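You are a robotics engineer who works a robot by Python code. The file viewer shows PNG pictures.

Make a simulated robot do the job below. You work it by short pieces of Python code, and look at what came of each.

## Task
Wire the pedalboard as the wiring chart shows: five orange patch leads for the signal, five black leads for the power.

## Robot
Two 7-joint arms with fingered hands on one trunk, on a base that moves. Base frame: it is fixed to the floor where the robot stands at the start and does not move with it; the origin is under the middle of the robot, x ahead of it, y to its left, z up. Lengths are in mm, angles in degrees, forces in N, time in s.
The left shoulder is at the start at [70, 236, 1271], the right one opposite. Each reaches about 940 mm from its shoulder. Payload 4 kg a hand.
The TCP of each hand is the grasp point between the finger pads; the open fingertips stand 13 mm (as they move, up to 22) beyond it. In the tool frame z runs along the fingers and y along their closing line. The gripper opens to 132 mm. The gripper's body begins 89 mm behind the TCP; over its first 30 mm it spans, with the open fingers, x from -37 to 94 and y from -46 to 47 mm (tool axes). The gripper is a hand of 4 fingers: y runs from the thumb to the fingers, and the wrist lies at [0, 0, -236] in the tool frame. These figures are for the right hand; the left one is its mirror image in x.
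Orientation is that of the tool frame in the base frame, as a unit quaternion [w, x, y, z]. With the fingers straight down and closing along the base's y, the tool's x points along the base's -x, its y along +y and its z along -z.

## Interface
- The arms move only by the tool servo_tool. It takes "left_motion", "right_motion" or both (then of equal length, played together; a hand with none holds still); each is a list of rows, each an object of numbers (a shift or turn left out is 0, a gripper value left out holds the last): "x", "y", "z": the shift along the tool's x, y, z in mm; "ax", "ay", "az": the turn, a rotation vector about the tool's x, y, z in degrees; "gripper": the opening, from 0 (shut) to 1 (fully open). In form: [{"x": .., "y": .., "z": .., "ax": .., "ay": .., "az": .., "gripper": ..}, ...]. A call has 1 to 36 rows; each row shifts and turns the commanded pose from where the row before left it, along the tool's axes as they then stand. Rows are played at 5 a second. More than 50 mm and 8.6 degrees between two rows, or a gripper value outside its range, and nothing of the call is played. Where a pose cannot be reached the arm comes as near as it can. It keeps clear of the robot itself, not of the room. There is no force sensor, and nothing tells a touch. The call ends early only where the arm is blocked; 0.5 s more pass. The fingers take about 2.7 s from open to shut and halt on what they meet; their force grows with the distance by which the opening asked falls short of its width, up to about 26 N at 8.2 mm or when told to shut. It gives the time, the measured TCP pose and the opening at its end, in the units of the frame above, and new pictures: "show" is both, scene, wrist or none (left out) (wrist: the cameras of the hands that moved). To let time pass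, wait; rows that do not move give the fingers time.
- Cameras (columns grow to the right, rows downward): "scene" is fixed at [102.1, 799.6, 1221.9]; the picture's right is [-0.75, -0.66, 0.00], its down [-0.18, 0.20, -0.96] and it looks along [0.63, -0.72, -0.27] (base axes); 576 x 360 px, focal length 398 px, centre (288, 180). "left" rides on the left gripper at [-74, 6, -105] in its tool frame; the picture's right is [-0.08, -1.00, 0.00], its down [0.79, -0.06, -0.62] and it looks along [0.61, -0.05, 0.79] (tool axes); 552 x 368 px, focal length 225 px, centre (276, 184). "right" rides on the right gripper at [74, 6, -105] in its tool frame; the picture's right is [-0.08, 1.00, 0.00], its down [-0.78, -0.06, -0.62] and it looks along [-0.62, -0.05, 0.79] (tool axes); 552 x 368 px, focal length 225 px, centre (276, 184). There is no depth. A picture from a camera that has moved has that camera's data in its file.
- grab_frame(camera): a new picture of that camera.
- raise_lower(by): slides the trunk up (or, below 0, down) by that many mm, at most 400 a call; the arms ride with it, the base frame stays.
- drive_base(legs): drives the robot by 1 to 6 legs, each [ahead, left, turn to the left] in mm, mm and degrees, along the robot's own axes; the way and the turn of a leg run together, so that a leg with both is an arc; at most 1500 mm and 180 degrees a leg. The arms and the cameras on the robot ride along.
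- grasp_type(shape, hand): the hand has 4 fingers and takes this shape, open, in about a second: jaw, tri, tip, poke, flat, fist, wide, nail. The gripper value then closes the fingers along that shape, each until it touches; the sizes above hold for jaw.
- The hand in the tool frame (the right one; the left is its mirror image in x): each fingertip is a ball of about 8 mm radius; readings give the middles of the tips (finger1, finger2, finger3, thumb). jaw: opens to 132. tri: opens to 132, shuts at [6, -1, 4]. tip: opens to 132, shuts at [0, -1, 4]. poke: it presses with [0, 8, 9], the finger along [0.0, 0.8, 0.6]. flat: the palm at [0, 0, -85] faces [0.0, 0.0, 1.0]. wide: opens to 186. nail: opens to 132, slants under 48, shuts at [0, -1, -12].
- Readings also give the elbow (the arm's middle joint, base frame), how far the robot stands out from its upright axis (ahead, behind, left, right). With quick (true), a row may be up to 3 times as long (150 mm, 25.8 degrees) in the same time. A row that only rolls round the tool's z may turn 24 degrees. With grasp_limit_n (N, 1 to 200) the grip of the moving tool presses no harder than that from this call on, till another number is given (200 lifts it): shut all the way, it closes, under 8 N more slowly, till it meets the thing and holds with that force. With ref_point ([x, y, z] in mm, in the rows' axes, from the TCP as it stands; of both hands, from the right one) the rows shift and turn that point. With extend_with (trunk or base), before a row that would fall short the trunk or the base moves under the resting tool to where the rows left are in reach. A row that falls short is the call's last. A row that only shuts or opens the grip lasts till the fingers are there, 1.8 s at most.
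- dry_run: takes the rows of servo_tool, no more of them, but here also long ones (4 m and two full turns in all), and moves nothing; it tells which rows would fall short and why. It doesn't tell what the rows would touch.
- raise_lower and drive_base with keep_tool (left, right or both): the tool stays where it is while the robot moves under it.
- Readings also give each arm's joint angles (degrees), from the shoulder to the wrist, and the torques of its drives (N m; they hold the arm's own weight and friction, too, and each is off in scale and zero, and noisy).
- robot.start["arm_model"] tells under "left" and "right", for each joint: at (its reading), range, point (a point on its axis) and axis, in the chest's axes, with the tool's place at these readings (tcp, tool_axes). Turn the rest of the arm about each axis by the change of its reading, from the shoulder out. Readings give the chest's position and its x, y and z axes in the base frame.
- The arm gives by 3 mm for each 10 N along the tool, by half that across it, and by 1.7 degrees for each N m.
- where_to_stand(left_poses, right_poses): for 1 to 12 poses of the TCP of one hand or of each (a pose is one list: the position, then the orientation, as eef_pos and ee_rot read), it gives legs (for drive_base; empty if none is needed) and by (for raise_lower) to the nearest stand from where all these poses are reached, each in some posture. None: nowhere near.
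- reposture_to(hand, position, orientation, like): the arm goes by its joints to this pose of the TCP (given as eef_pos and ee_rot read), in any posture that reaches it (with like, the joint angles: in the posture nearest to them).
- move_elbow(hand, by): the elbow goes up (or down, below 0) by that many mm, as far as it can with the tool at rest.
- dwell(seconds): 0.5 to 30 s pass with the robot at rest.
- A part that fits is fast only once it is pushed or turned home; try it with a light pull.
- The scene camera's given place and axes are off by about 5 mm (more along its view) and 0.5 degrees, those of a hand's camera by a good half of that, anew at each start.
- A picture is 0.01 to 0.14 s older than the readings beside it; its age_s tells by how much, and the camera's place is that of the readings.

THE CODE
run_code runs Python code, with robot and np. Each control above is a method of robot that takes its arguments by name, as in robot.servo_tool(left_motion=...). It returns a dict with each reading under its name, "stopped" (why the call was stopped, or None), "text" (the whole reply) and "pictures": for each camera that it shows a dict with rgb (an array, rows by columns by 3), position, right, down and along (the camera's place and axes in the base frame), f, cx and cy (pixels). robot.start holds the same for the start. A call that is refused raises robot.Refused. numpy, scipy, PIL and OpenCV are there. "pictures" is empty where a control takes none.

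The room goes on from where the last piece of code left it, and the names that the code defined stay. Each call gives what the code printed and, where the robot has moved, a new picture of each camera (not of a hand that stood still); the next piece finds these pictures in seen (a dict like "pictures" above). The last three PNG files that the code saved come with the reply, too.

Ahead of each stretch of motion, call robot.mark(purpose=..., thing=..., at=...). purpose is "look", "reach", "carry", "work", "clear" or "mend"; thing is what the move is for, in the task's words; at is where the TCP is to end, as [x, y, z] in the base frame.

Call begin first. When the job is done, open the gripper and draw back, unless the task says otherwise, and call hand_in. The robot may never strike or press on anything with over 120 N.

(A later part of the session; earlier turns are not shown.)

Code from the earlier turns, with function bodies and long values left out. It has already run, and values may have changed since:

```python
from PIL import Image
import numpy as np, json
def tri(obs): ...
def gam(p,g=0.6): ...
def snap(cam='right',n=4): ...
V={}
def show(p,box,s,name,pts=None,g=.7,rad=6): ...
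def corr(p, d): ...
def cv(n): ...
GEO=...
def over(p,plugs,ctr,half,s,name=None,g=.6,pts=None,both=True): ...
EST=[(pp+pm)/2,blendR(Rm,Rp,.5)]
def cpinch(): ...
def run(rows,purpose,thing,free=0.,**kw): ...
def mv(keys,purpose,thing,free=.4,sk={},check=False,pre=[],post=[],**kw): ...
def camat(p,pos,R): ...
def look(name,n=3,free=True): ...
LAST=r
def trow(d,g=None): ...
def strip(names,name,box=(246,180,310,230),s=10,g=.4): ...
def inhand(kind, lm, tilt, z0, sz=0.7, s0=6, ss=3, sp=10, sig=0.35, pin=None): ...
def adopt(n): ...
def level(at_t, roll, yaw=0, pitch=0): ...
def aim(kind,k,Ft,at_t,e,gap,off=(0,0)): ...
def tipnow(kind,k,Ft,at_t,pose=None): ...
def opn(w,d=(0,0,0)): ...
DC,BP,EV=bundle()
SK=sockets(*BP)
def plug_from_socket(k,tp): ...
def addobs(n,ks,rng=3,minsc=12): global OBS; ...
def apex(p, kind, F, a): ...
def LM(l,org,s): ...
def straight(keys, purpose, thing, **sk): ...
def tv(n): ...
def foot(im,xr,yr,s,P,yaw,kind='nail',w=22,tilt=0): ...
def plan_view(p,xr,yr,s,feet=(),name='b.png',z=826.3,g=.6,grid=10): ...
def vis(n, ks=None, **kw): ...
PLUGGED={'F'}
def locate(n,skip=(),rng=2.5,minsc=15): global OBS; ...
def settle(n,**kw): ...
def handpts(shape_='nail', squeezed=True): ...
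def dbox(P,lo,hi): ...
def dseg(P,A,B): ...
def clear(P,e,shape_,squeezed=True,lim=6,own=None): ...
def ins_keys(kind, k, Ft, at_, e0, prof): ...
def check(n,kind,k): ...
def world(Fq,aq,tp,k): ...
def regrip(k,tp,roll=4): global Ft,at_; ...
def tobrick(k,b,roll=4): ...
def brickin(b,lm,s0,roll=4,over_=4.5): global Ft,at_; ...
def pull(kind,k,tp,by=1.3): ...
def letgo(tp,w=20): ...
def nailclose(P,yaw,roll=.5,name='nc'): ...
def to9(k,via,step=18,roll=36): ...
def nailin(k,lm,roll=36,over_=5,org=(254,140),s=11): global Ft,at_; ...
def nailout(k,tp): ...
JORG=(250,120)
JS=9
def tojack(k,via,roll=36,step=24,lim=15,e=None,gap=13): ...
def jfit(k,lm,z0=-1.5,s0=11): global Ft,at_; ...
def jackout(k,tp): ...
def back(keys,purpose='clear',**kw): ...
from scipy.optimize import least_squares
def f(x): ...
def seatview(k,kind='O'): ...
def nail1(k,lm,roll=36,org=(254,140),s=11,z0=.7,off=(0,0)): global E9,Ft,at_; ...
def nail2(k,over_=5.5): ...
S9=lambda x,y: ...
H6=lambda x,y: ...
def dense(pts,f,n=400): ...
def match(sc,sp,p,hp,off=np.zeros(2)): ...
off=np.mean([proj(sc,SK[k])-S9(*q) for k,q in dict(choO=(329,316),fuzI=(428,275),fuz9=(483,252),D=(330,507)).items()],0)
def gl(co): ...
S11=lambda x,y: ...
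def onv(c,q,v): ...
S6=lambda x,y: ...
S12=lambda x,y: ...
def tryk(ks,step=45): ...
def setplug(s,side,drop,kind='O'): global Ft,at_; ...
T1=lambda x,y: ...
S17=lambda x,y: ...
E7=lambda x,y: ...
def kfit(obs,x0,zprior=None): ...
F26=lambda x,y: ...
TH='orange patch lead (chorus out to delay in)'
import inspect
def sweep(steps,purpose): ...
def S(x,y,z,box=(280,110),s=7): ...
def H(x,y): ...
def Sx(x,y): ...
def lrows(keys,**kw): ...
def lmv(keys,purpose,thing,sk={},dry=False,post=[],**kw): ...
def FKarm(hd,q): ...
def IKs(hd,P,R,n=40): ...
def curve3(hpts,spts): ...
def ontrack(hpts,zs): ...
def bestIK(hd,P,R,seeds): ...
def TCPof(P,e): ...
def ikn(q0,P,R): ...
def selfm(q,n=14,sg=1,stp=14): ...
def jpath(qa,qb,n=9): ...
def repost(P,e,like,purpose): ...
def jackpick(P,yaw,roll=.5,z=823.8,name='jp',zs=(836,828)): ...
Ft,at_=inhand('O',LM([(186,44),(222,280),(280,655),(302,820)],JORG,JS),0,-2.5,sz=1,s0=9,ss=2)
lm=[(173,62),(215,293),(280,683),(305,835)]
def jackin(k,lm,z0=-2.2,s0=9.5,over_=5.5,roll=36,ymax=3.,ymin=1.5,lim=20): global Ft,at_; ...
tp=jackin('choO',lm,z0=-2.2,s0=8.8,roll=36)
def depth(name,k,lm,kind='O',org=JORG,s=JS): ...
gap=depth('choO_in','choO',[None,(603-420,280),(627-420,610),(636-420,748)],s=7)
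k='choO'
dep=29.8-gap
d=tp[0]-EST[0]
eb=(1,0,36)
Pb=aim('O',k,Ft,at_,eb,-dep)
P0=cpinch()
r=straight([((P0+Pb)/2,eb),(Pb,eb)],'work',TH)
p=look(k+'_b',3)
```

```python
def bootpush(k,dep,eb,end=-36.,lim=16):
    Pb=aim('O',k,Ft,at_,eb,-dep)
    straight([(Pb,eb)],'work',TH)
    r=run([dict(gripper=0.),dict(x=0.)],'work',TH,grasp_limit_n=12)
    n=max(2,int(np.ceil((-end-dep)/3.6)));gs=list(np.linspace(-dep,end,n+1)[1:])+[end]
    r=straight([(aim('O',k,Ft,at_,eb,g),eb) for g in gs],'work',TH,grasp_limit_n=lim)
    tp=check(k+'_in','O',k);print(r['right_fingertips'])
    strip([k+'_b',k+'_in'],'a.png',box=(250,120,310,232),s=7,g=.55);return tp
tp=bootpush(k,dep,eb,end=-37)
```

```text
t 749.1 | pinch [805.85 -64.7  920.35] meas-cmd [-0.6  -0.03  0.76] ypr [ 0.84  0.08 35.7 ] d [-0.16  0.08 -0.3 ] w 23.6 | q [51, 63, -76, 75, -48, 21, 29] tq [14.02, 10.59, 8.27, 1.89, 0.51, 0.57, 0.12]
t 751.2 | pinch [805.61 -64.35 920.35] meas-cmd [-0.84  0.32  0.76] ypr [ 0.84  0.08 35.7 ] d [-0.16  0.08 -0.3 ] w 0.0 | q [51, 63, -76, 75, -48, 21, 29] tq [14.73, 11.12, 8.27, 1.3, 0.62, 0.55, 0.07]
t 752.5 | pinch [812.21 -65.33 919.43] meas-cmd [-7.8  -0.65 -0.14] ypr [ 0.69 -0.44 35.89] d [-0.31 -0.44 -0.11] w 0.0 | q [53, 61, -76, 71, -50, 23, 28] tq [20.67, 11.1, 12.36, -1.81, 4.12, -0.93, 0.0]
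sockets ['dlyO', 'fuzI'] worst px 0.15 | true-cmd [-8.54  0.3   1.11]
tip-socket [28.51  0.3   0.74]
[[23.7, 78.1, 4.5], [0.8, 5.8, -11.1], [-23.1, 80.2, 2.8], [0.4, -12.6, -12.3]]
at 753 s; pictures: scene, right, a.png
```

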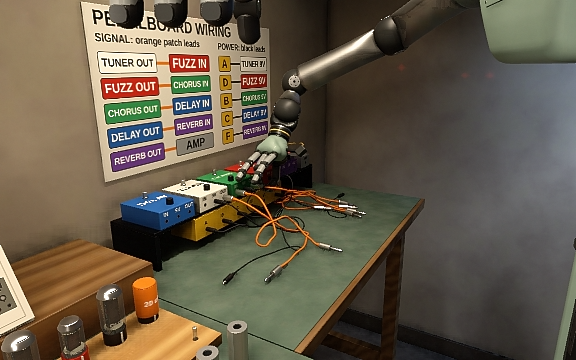

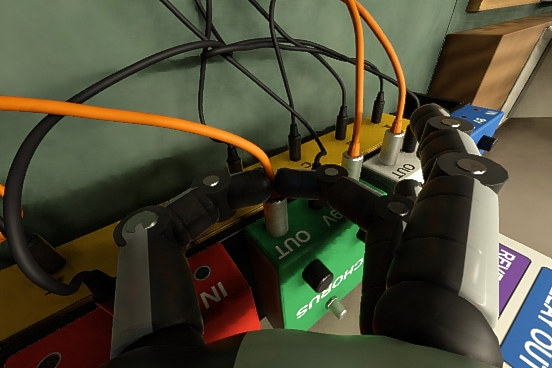

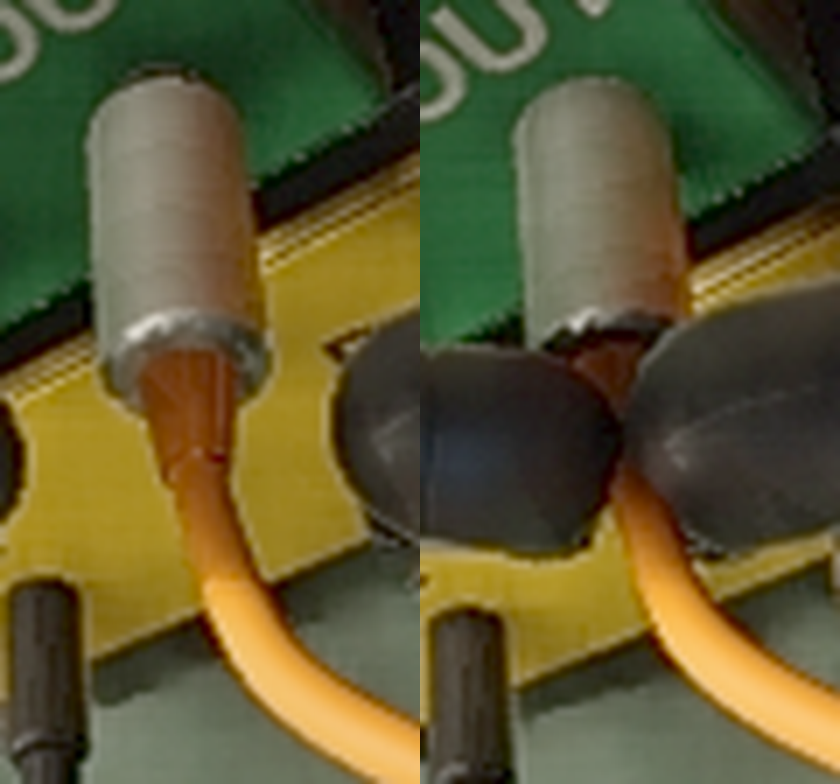

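```python
print(depth(k+'_b',k,[None,(212,99),(243,447),(252,582)]))
print(depth(k+'_in',k,[None,(597-420,76),None,None],s=7))
tp=pull('O',k,tp,by=1.2)
d=tp[0]-EST[0]
r=run([trow(d*.9,22),dict(x=0.),dict(x=0.)],'clear',TH,grasp_limit_n=200)
seatview(k)
show(cv(k+'_free'),(250,120,310,232),JS,'a.png',g=.6)
```

```text
gap [6.2] res [ 0.1  1.2 -0.4 -0.5 -0.3 -0.3]
6.155060579126375
gap [-0.4] res [-0.3  0. ]
-0.41748065196009965
t 753.4 | pinch [809.86 -65.03 921.2 ] meas-cmd [-0.34 -0.52  0.88] ypr [ 1.07  0.32 36.19] d [0.07 0.32 0.19] w 0.0 | q [52, 62, -76, 73, -49, 22, 28] tq [15.38, 9.62, 8.37, 1.38, 0.46, 1.0, -0.01]
sockets ['dlyO', 'fuzI'] worst px 0.13 | true-cmd [1.01 0.59 0.42]
tip-socket [28.25  0.67  1.36]
t 754.4 | pinch [810.66 -63.65 921.5 ] meas-cmd [-0.48  0.33  0.8 ] ypr [ 1.16  0.23 36.19] d [0.16 0.23 0.19] w 21.8 | q [52, 62, -76, 73, -49, 22, 28] tq [14.28, 10.51, 8.08, 1.5, 0.57, 0.7, 0.07]
sockets ['dlyO', 'tunI', 'fuzI'] worst px 0.09 | true-cmd [-0.12  1.22  0.31]
box (253, 142, 305, 230) s 8
at 754 s; pictures: scene, right, c.png, a.png
```

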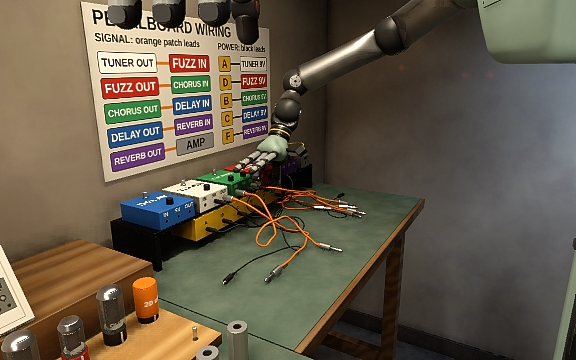

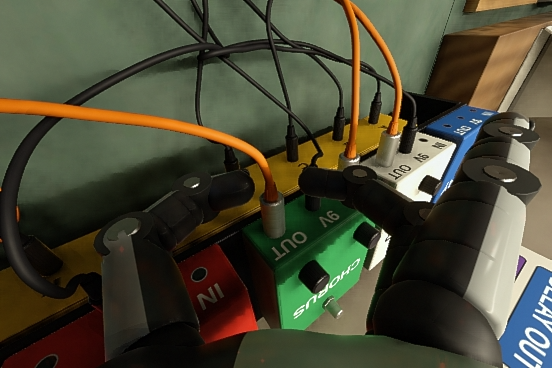

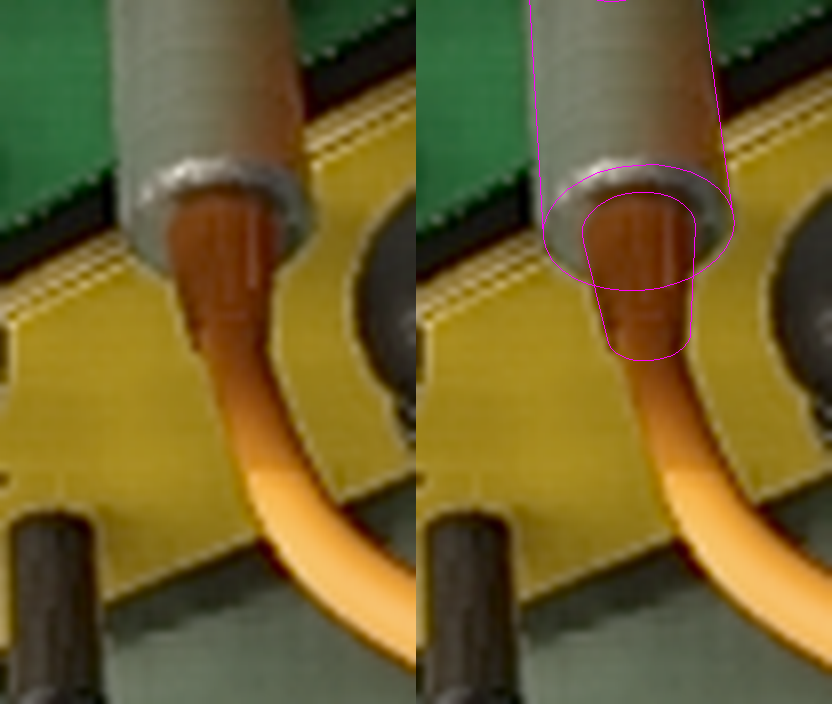

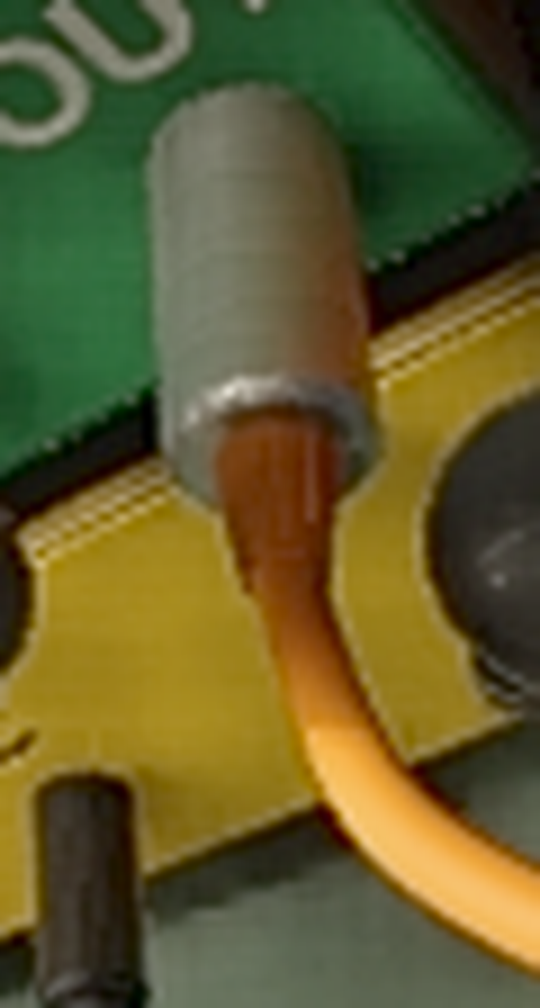

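```python
PLUGGED.add('choO');P0=cpinch()
r=mv([(P0+[-3,0,32],(1,0,36)),(P0+[-30,-10,80],(8,0,25)),((700,-220,1010),(60,-5,0)),((680,-310,985),(100,-10,0))],'clear',TH,check=True,step=36,blend=15,g=70/132,gspan=(.35,1))
sp=snap('scene',3);show(sp,(230,140,400,270),6,'a.png',g=.7)
p=look('heap8',4);plan_view(tv('heap8'),(540,860),(-400,-60),3.2,[],name='b.png',z=828,grid=20)
```

```text
t 758.8 | pinch [ 681.9  -310.16  983.87] meas-cmd [ 1.89 -0.19 -1.12] ypr [100.02 -10.22   0.08] d [ 0.02 -0.22  0.08] w 83.3 | q [74, 89, -98, 109, -72, -17, -60] tq [7.97, 6.19, 8.17, 0.84, -0.33, -0.12, 0.06]
at 759 s; pictures: scene, right, a.png, b.png
```

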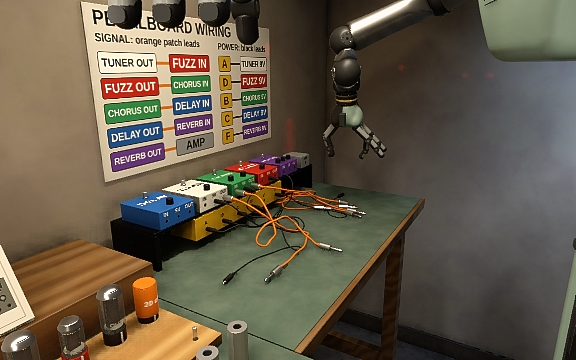

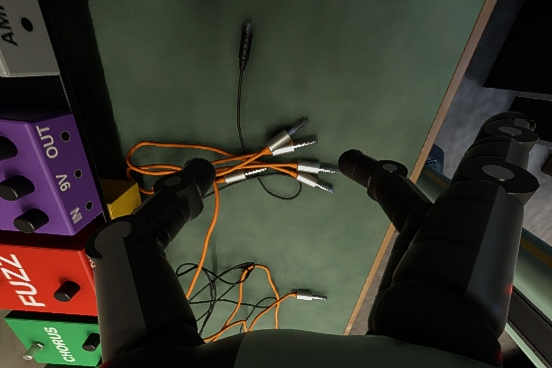

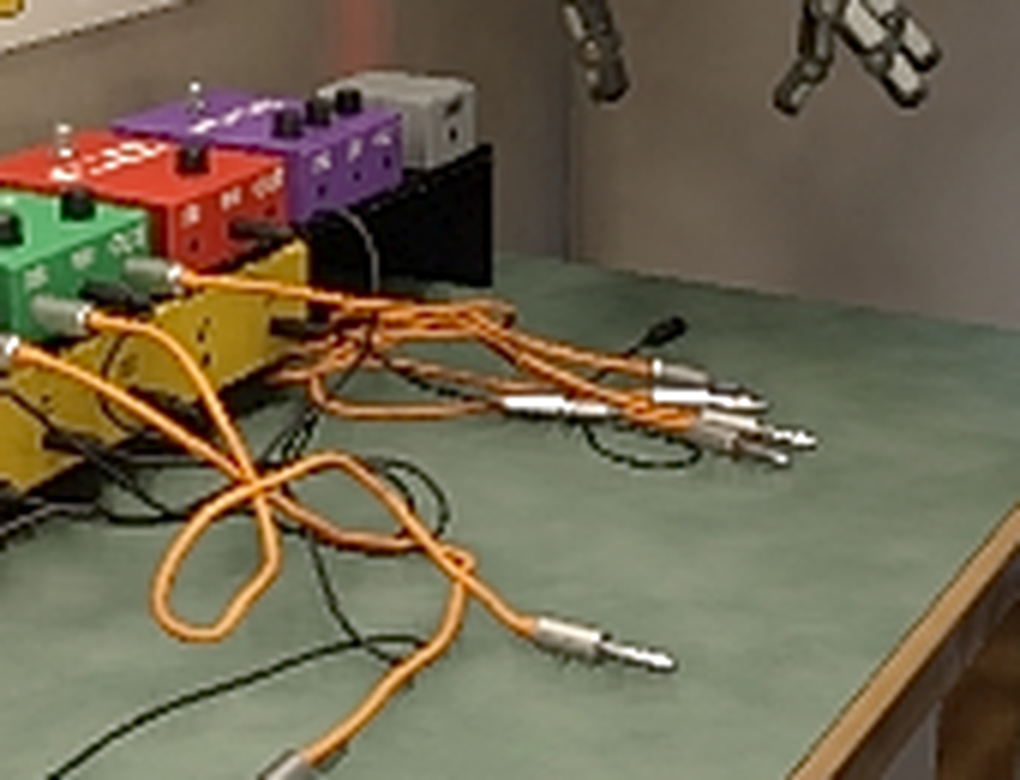

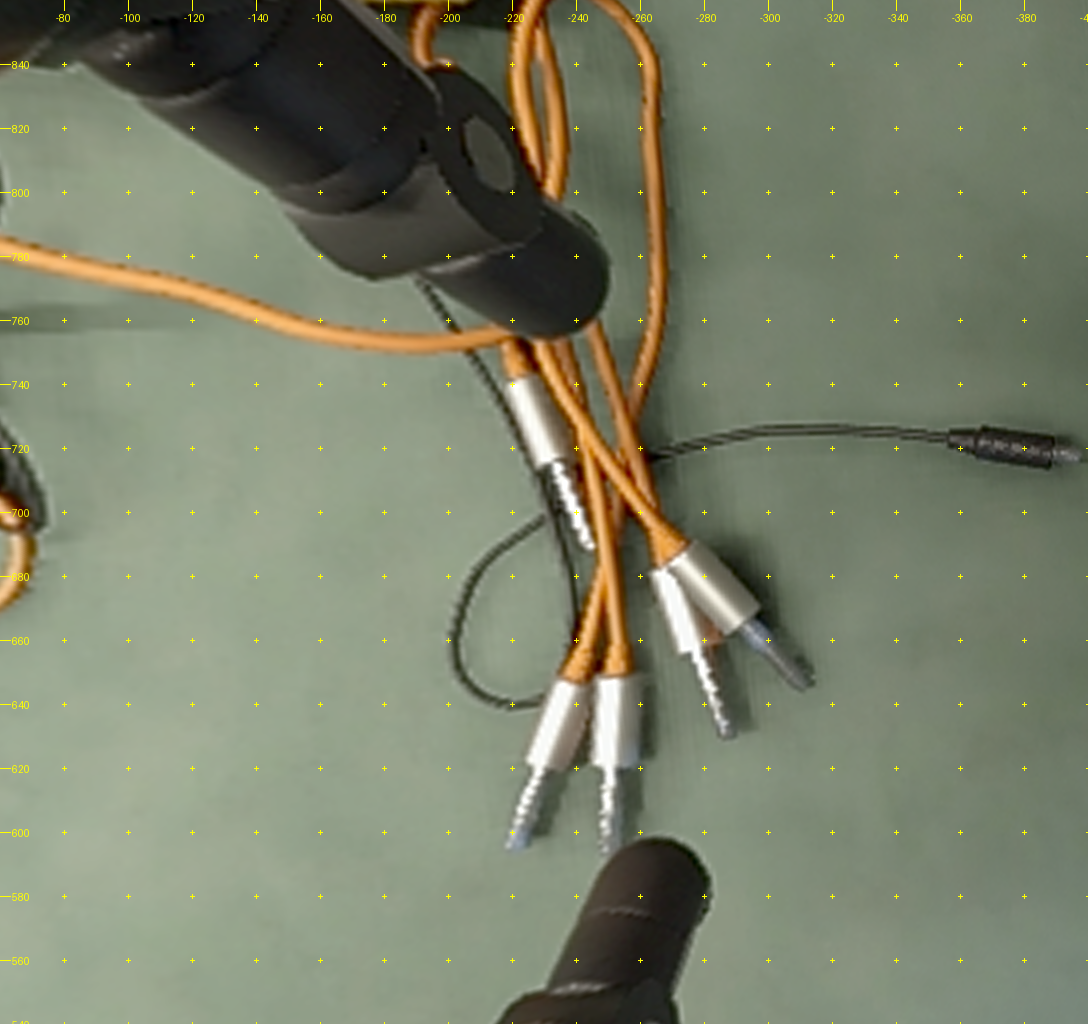

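```python
sp=snap('scene',8);p=look('heap8',6);h=tv('heap8')
show(sp,(270,180,372,222),11,'a.png',g=.7)
show(p,(205,150,435,260),5,'b.png',g=.7)
r=robot.dwell(seconds=.5) if False else None
```

```text
at 759 s; pictures: a.png, b.png
```

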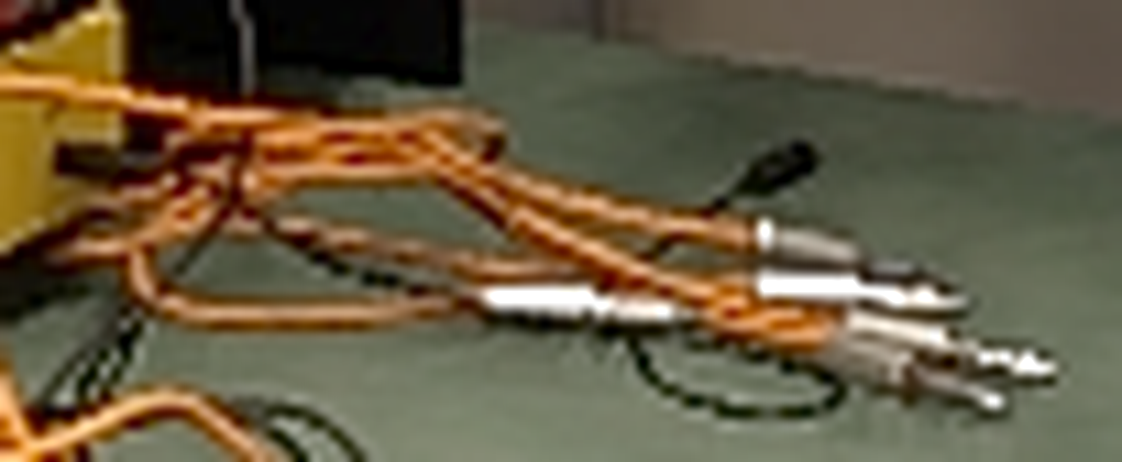

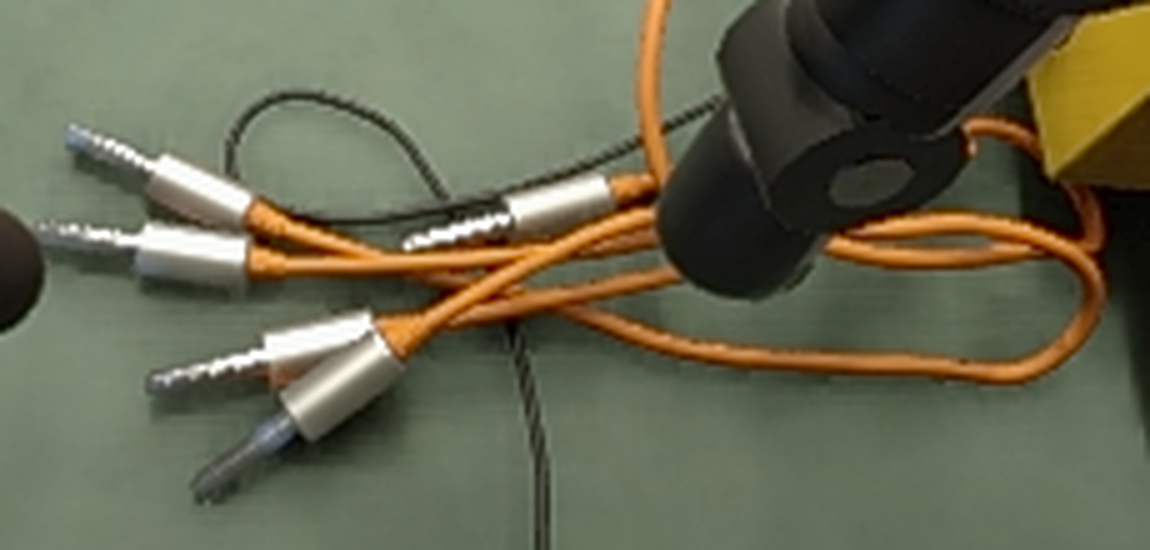

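```python
def H(x,y):return (h,205+x/5,150+y/5)
def Sx(x,y):return (sp,270+x/11-off[0],180+y/11-off[1])
for n,(a_,b_) in dict(xrear=((388,345),(765,235)),xfront=((295,420),(858,258)),yrear=((375,330),(760,285)),ytip=((150,382),(962,300)),o3a=((248,262),(848,325)),o5t=((612,192),(482,297))).items():
    X,res=tri([H(*a_),Sx(*b_)]);print(n,X.round(1),res)
r=mv([((690,-290,930),(60,0,4)),((692,-272,880),(42,0,8))],'reach','orange patch lead (delay out to reverb in)',check=True,step=30,g=26/132,sk=dict(grasp_limit_n=8))
TH='orange patch lead (delay out to reverb in)'
p=look('o4h',4);Image.fromarray(gam(p,.7)['rgb']).resize((1104,736),Image.LANCZOS).save('b.png')
show(p,(230,180,350,330),7,'a.png',g=.7)
```

```text
xrear [ 685.8 -278.   845.8] [1.0, 1.0]
xfront [ 665.9 -295.4  837.5] [1.1, 1.1]
yrear [ 682.9 -270.3  834.3] [0.4, 0.4]
ytip [ 631.6 -288.3  833.6] [0.5, 0.5]
o3a [ 650.4 -255.   833.5] [0.6, 0.6]
o5t [ 742.2 -225.3  833.7] [0.9, 0.9]
t 762.1 | pinch [ 691.31 -273.17  879.19] meas-cmd [-0.67 -1.18 -0.82] ypr [41.88  0.03  7.8 ] d [-0.12  0.03 -0.2 ] w 28.2 | q [61, 78, -100, 88, -53, 3, -12] tq [9.4, 9.59, 6.5, 0.25, -0.08, 0.34, 0.0]
at 762 s; pictures: scene, right, b.png, a.png
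```

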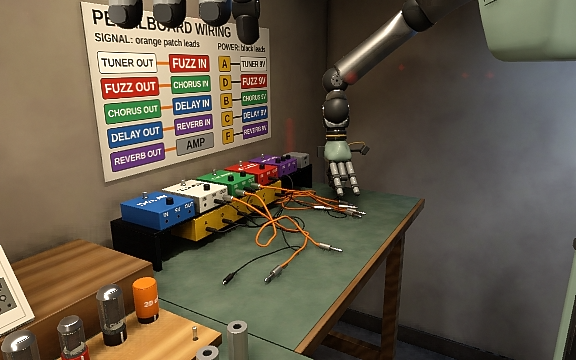

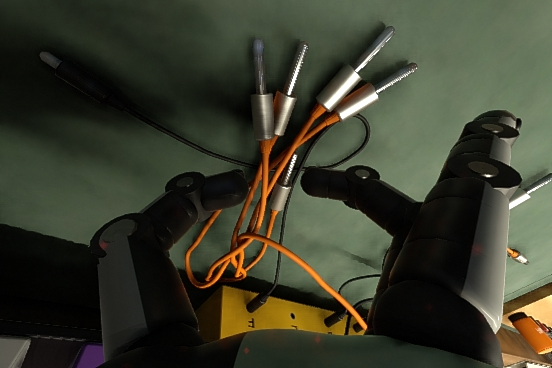

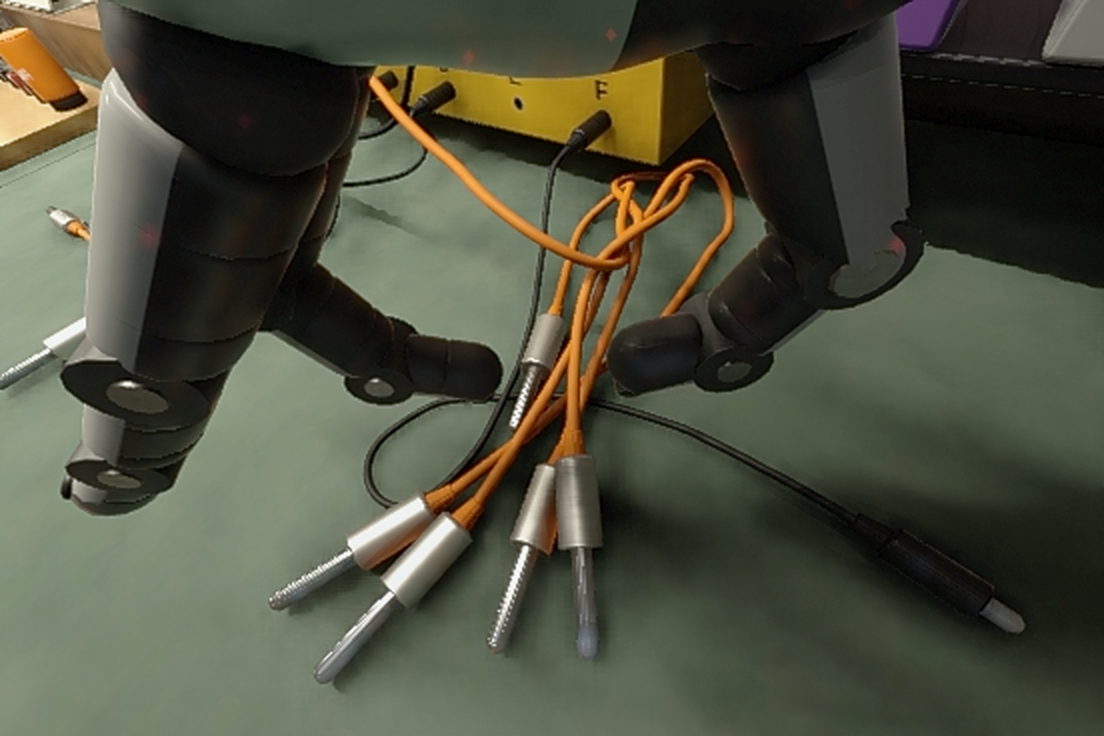

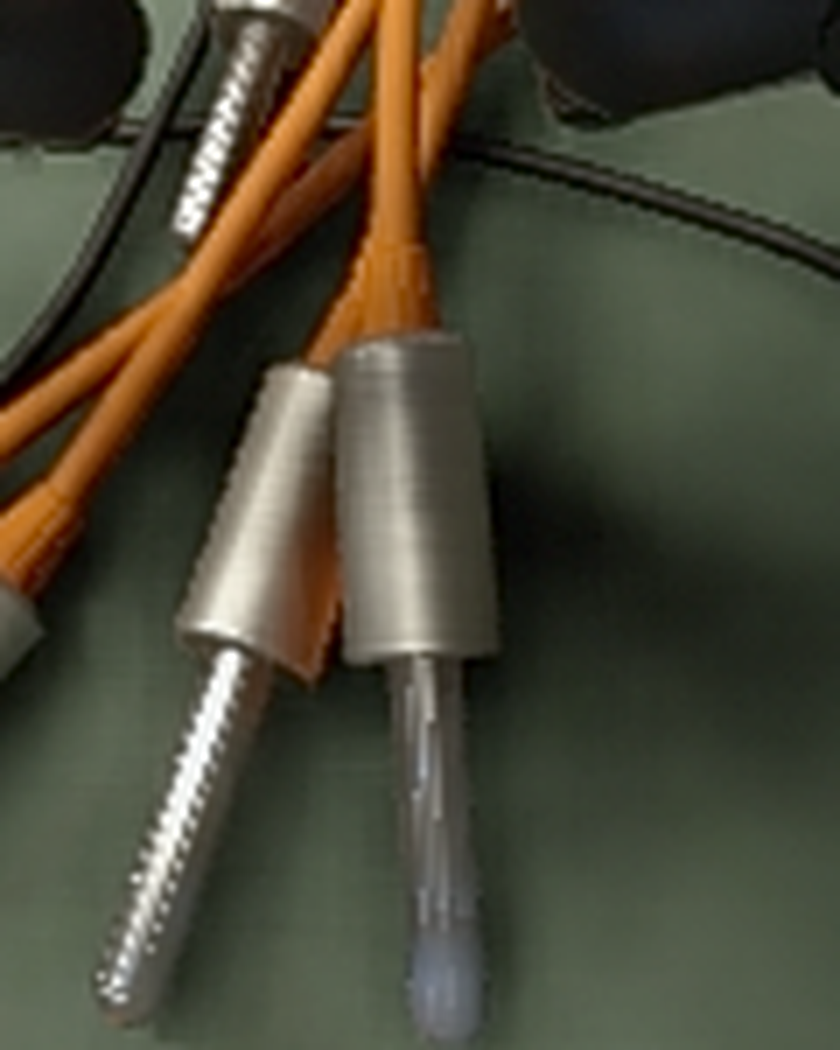

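```python
p=look('o4h',6);h2=tv('o4h')
show(p,(265,70,375,170),10,'a.png',g=.7)
def H2(x,y):return (h2,230+x/7,180+y/7)
for n,(a_,b_) in dict(xrear=((388,345),(403,352)),xfront=((295,420),(420,650)),xend=((435,322),(398,248)),xtip=((205,485),(447,1005)),yrear=((375,330),(320,385))).items():
    X,res=tri([H(*a_),H2(*b_)]);print(n,X.round(1),res)
```

```text
xrear [ 686.7 -277.3  842.4] [0.8, 0.8]
xfront [ 666.9 -293.9  835.6] [0.6, 0.6]
xend [ 697.7 -268.2  836.7] [0.7, 0.7]
xtip [ 647.  -309.1  825.4] [0.2, 0.2]
yrear [ 683.3 -268.6  829.8] [0.1, 0.1]
at 762 s; pictures: a.png
```

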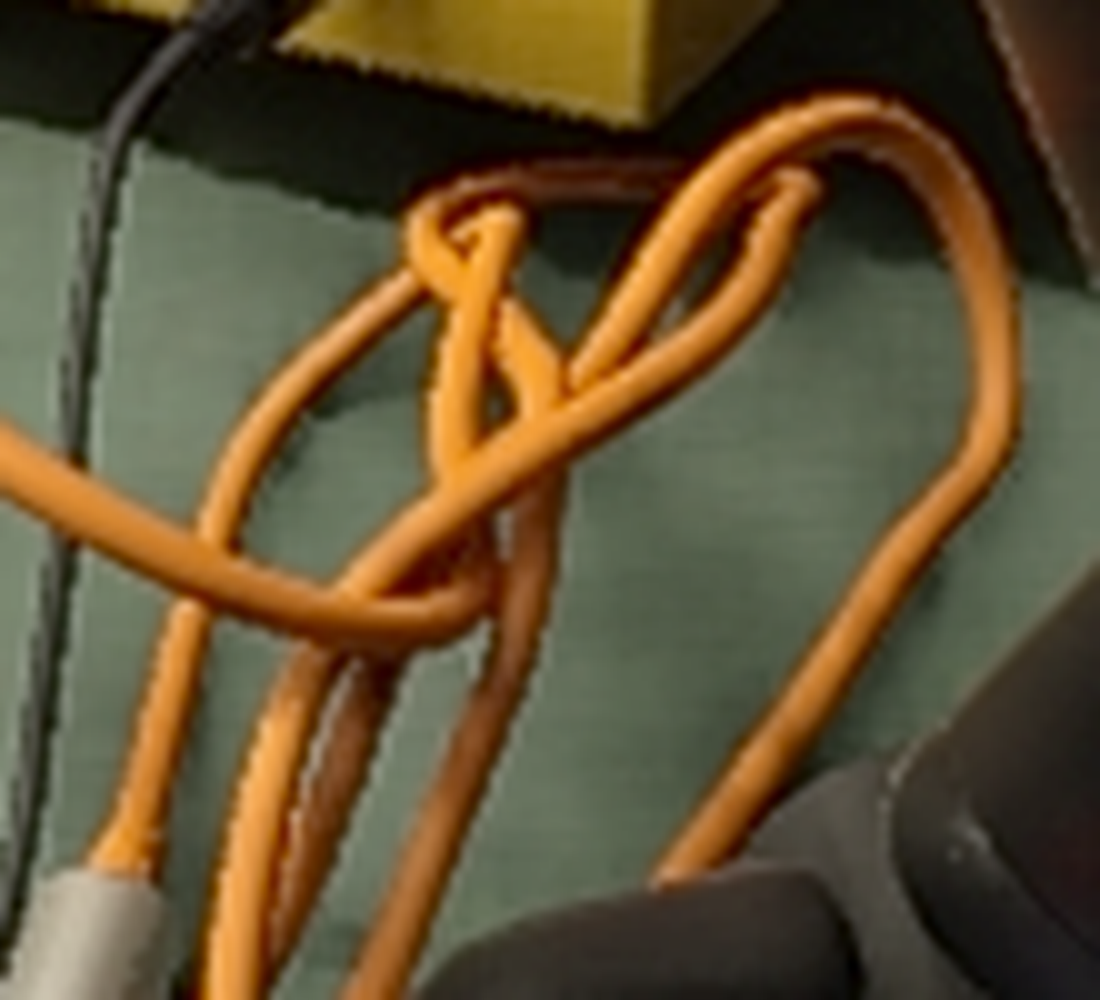

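```python
e=(39,0,8);Pp=np.array([692.7,-272.8,841.3])
r=straight([(Pp+[0,0,24],e),(Pp+[0,0,10],e),(Pp+[0,0,2],e),(Pp,e)],'reach',TH,grasp_limit_n=6)
r=run([dict(gripper=0.),dict(x=0.)],'reach',TH,grasp_limit_n=6)
look('o4a',2)
r=run([trow([-4,-4,6]),trow([-9,-9,10]),trow([-10,-10,10])],'work',TH,grasp_limit_n=12,free=.3)
p=look('o4b',2);print(r['right_fingertips'])
strip(['o4a','o4b'],'a.png',box=(220,100,340,300),s=4.5,g=.6)
```

```text
t 763.3 | pinch [ 691.07 -273.33  841.58] meas-cmd [-1.66 -0.51  0.28] ypr [39.3  -0.05  8.26] d [ 0.3  -0.05  0.26] w 26.0 | q [56, 75, -101, 83, -48, 5, -10] tq [10.0, 11.44, 6.6, 0.45, -0.04, 0.12, 0.11]
t 765.0 | pinch [ 691.07 -273.33  841.78] meas-cmd [-1.66 -0.51  0.48] ypr [39.3  -0.05  8.26] d [ 0.3  -0.05  0.26] w 2.9 | q [56, 75, -101, 83, -48, 5, -10] tq [10.49, 11.2, 6.05, 0.54, -0.29, 0.19, 0.01]
t 766.2 | pinch [ 668.44 -295.41  867.08] meas-cmd [-0.87  0.57 -0.61] ypr [39.3  -0.05  8.26] d [ 0.27 -0.03  0.19] w 1.2 | q [57, 81, -100, 89, -49, 4, -12] tq [8.96, 11.12, 6.49, 0.04, -0.4, 0.34, 0.06]
[[23.4, 84.0, 0.8], [0.1, 7.6, -11.7], [-22.3, 86.2, -0.1], [0.6, -12.7, -11.6]]
at 767 s; pictures: scene, right, a.png
```

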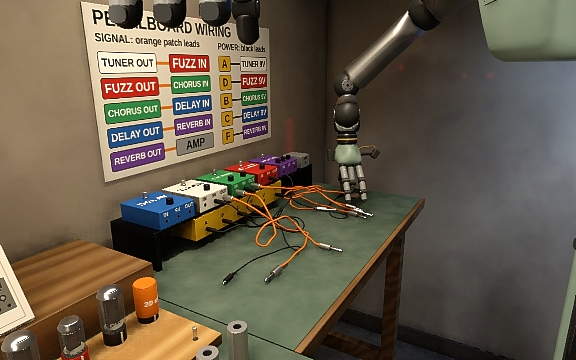

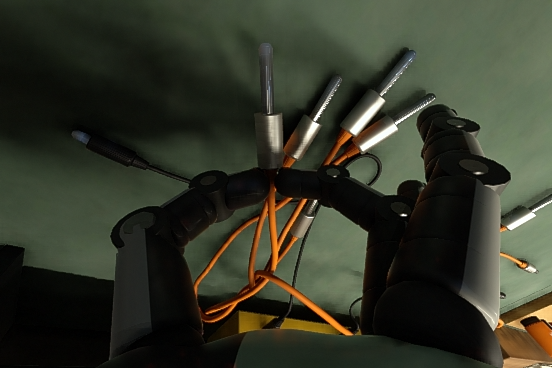

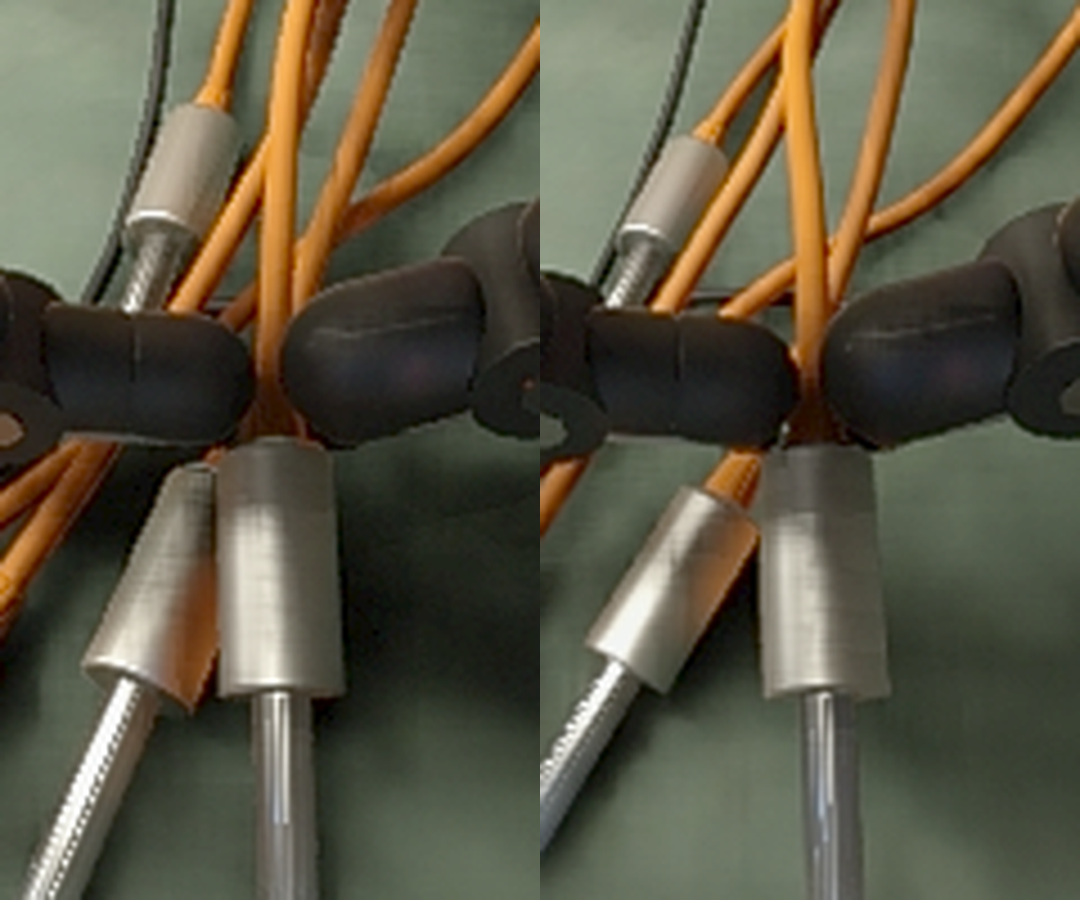

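```python
r=mv([((635,-370,915),(52,-10,3)),((620,-425,985),(58,-18,0))],'work',TH,check=True,step=18,sk=dict(grasp_limit_n=12))
sp=snap('scene',3);show(sp,(240,120,420,250),6,'a.png',g=.7)
p=look('o4c',3);Image.fromarray(gam(p,.6)['rgb']).resize((1104,736),Image.LANCZOS).save('b.png')
```

```text
t 769.7 | pinch [ 620.54 -425.32  985.12] meas-cmd [ 0.54 -0.33  0.12] ypr [ 58.12 -18.04  -0.01] d [ 0.12 -0.04 -0.01] w 0.0 | q [63, 96, -92, 100, -76, -12, -32] tq [4.62, 10.66, 6.74, -0.5, -1.27, -0.48, 0.1]
at 770 s; pictures: scene, right, a.png, b.png
```

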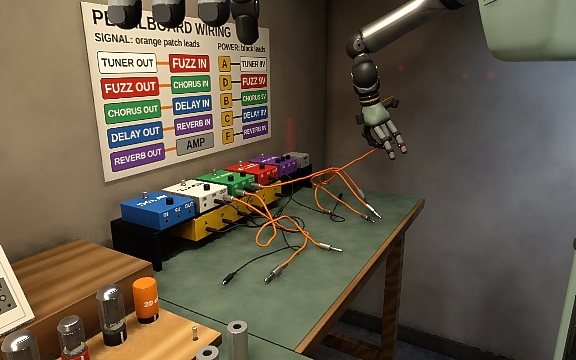

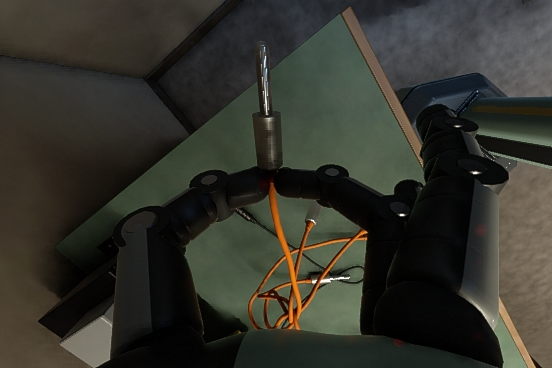

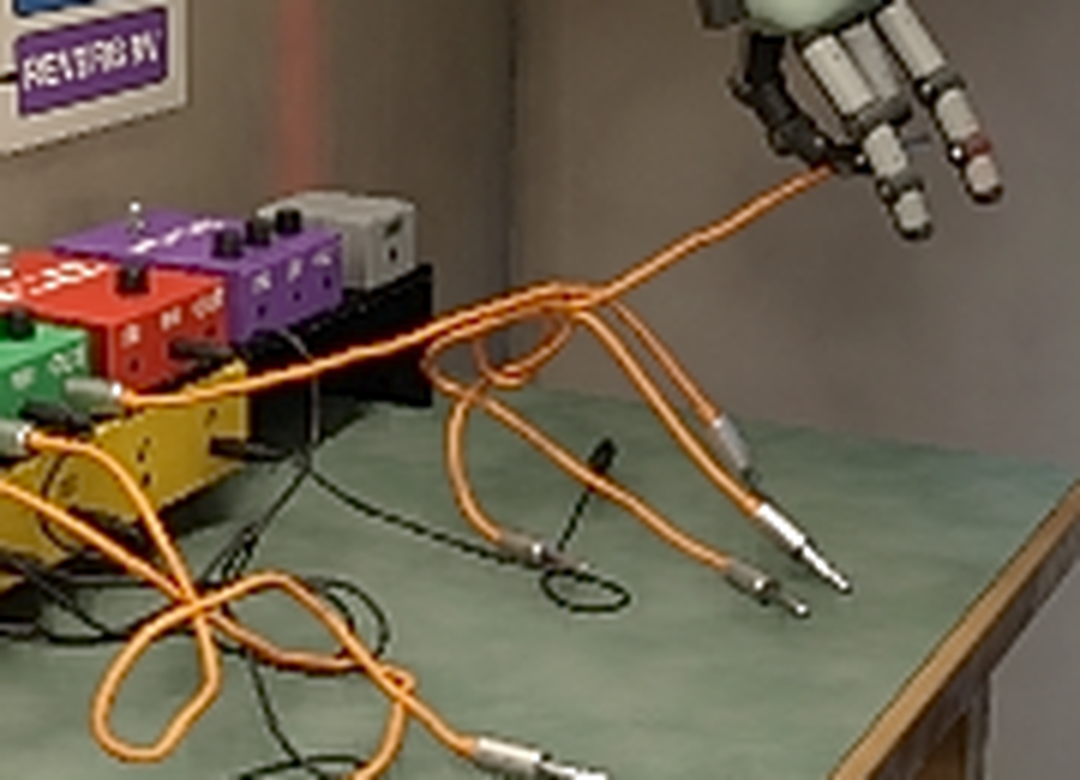

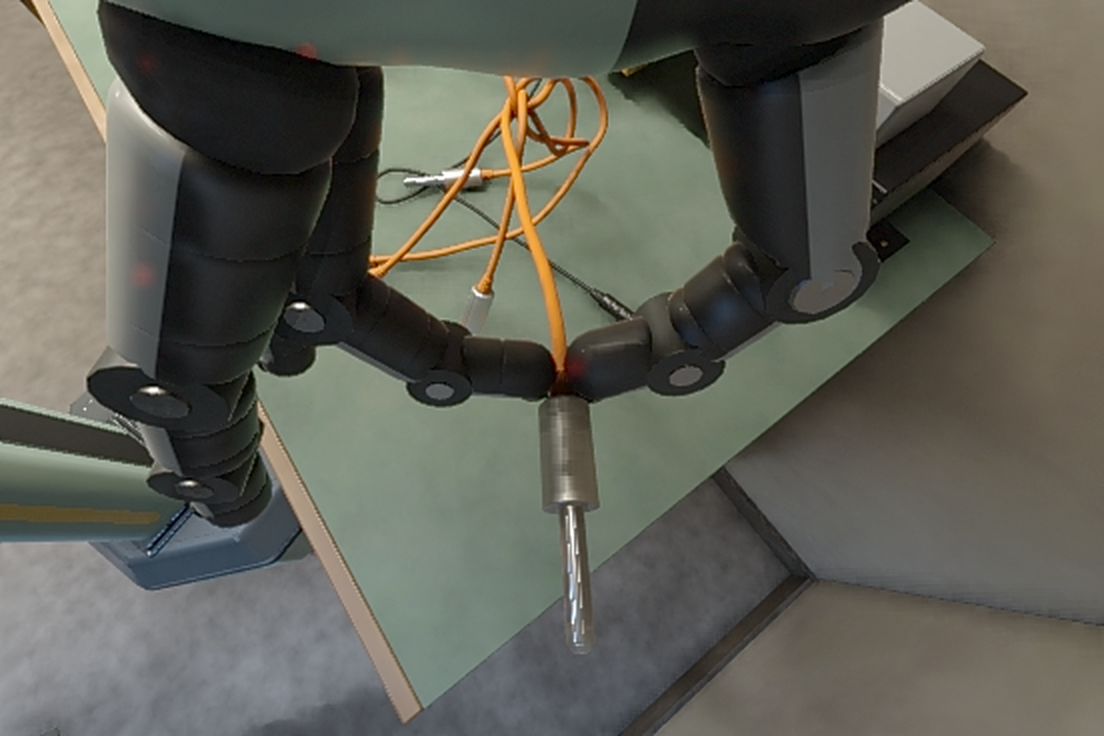

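```python
def pulltorque():
    # hand force from the wrist drives is too noisy; print the readings only
    print(LAST['right_joint torques'])
r=mv([((615,-480,1075),(62,-25,0))],'work',TH,check=True,step=15,sk=dict(grasp_limit_n=12))
sp=snap('scene',3);show(sp,(240,100,420,250),6,'a.png',g=.7)
p=look('o4c',3);Image.fromarray(gam(p,.6)['rgb']).resize((1104,736),Image.LANCZOS).save('b.png')
```

```text
t 772.4 | pinch [ 616.04 -479.83 1074.57] meas-cmd [ 0.99  0.21 -0.43] ypr [ 61.91 -24.92   0.47] d [-0.09  0.08  0.47] w 0.0 | q [30, 103, -54, 100, -85, -8, -38] tq [5.3, 20.29, 6.74, -1.92, -1.6, -0.78, 0.06]
at 774 s; pictures: scene, right, a.png, b.png
```

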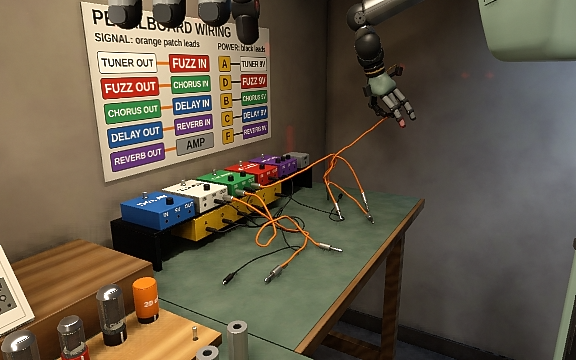

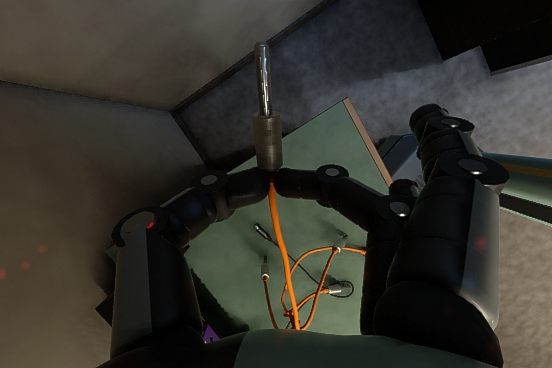

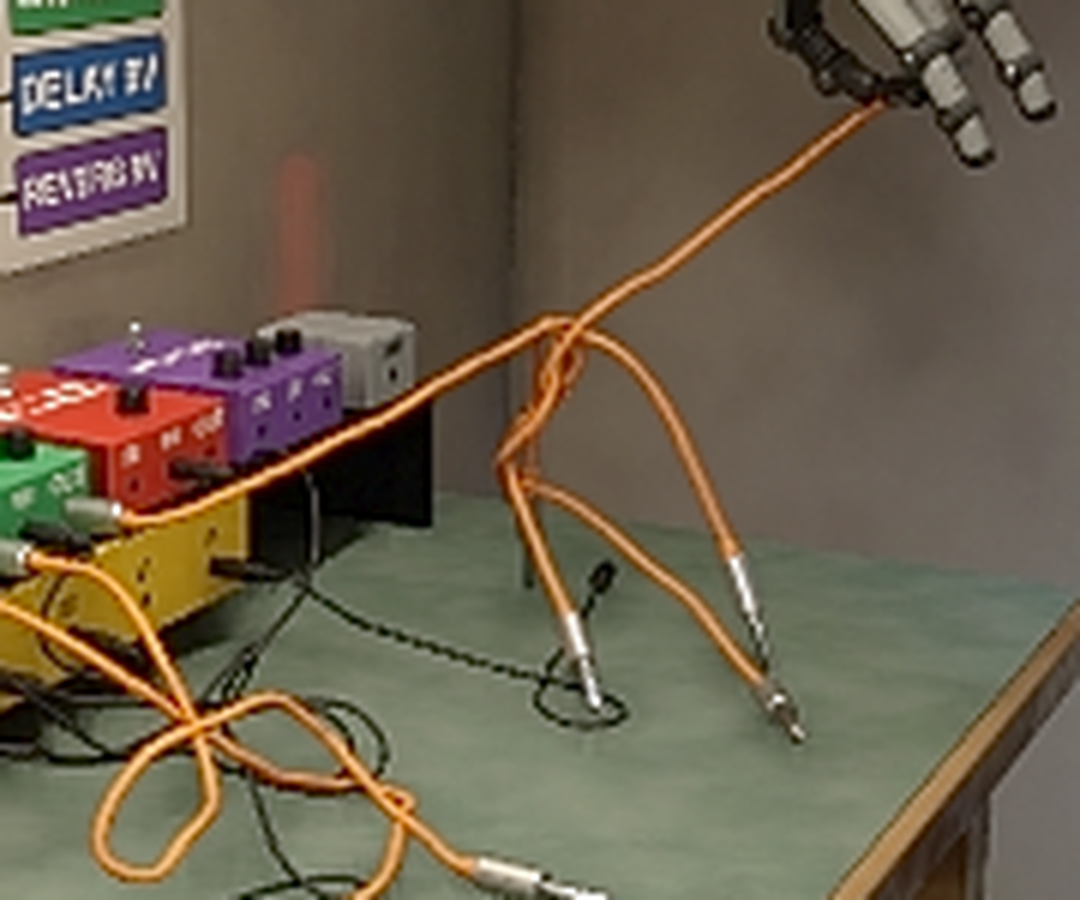

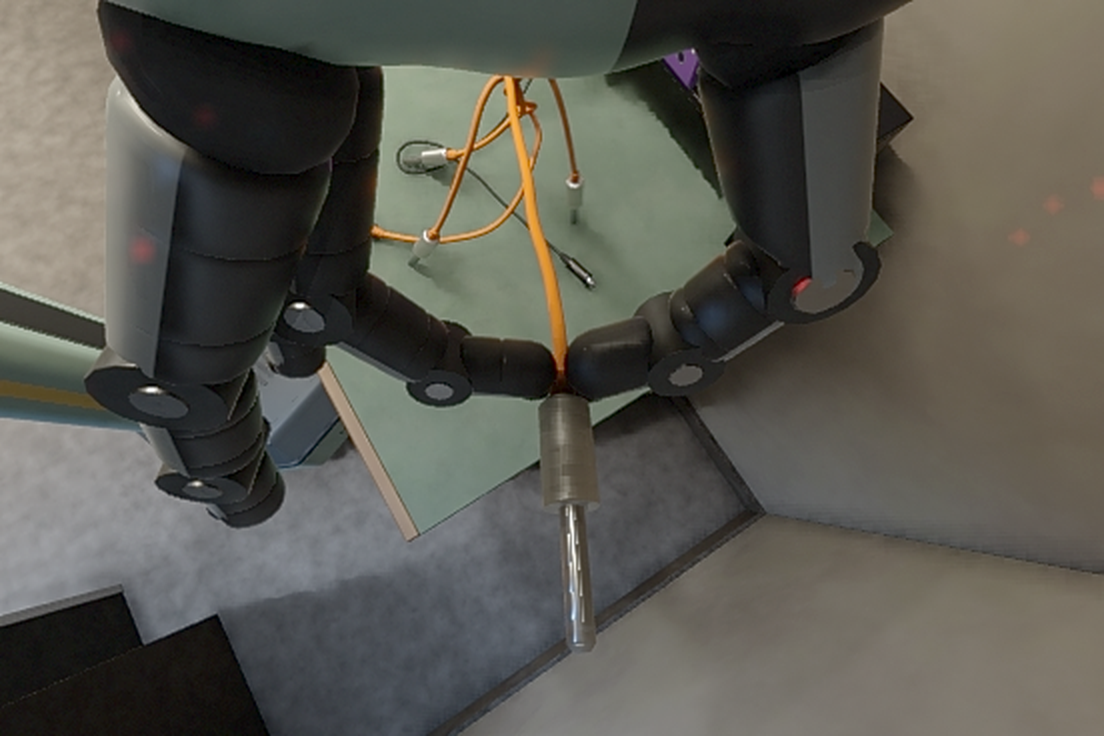

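```python
r=mv([((625,-535,1190),(62,-10,0))],'work',TH,check=True,step=16,sk=dict(grasp_limit_n=12))
if r:
  sp=snap('scene',3);show(sp,(240,70,420,250),5.5,'a.png',g=.7)
  show(sp,(315,115,385,235),8,'b.png',g=.7)
```

```text
t 776.2 | pinch [ 624.11 -537.69 1189.99] meas-cmd [-0.87 -2.66 -0.02] ypr [61.94 -9.76 -0.07] d [-0.06  0.24 -0.07] w 0.0 | q [22, 124, -53, 92, -68, 22, -55] tq [3.53, 22.45, 6.08, -4.33, -0.75, -0.62, 0.08]
at 777 s; pictures: scene, right, a.png, b.png
```

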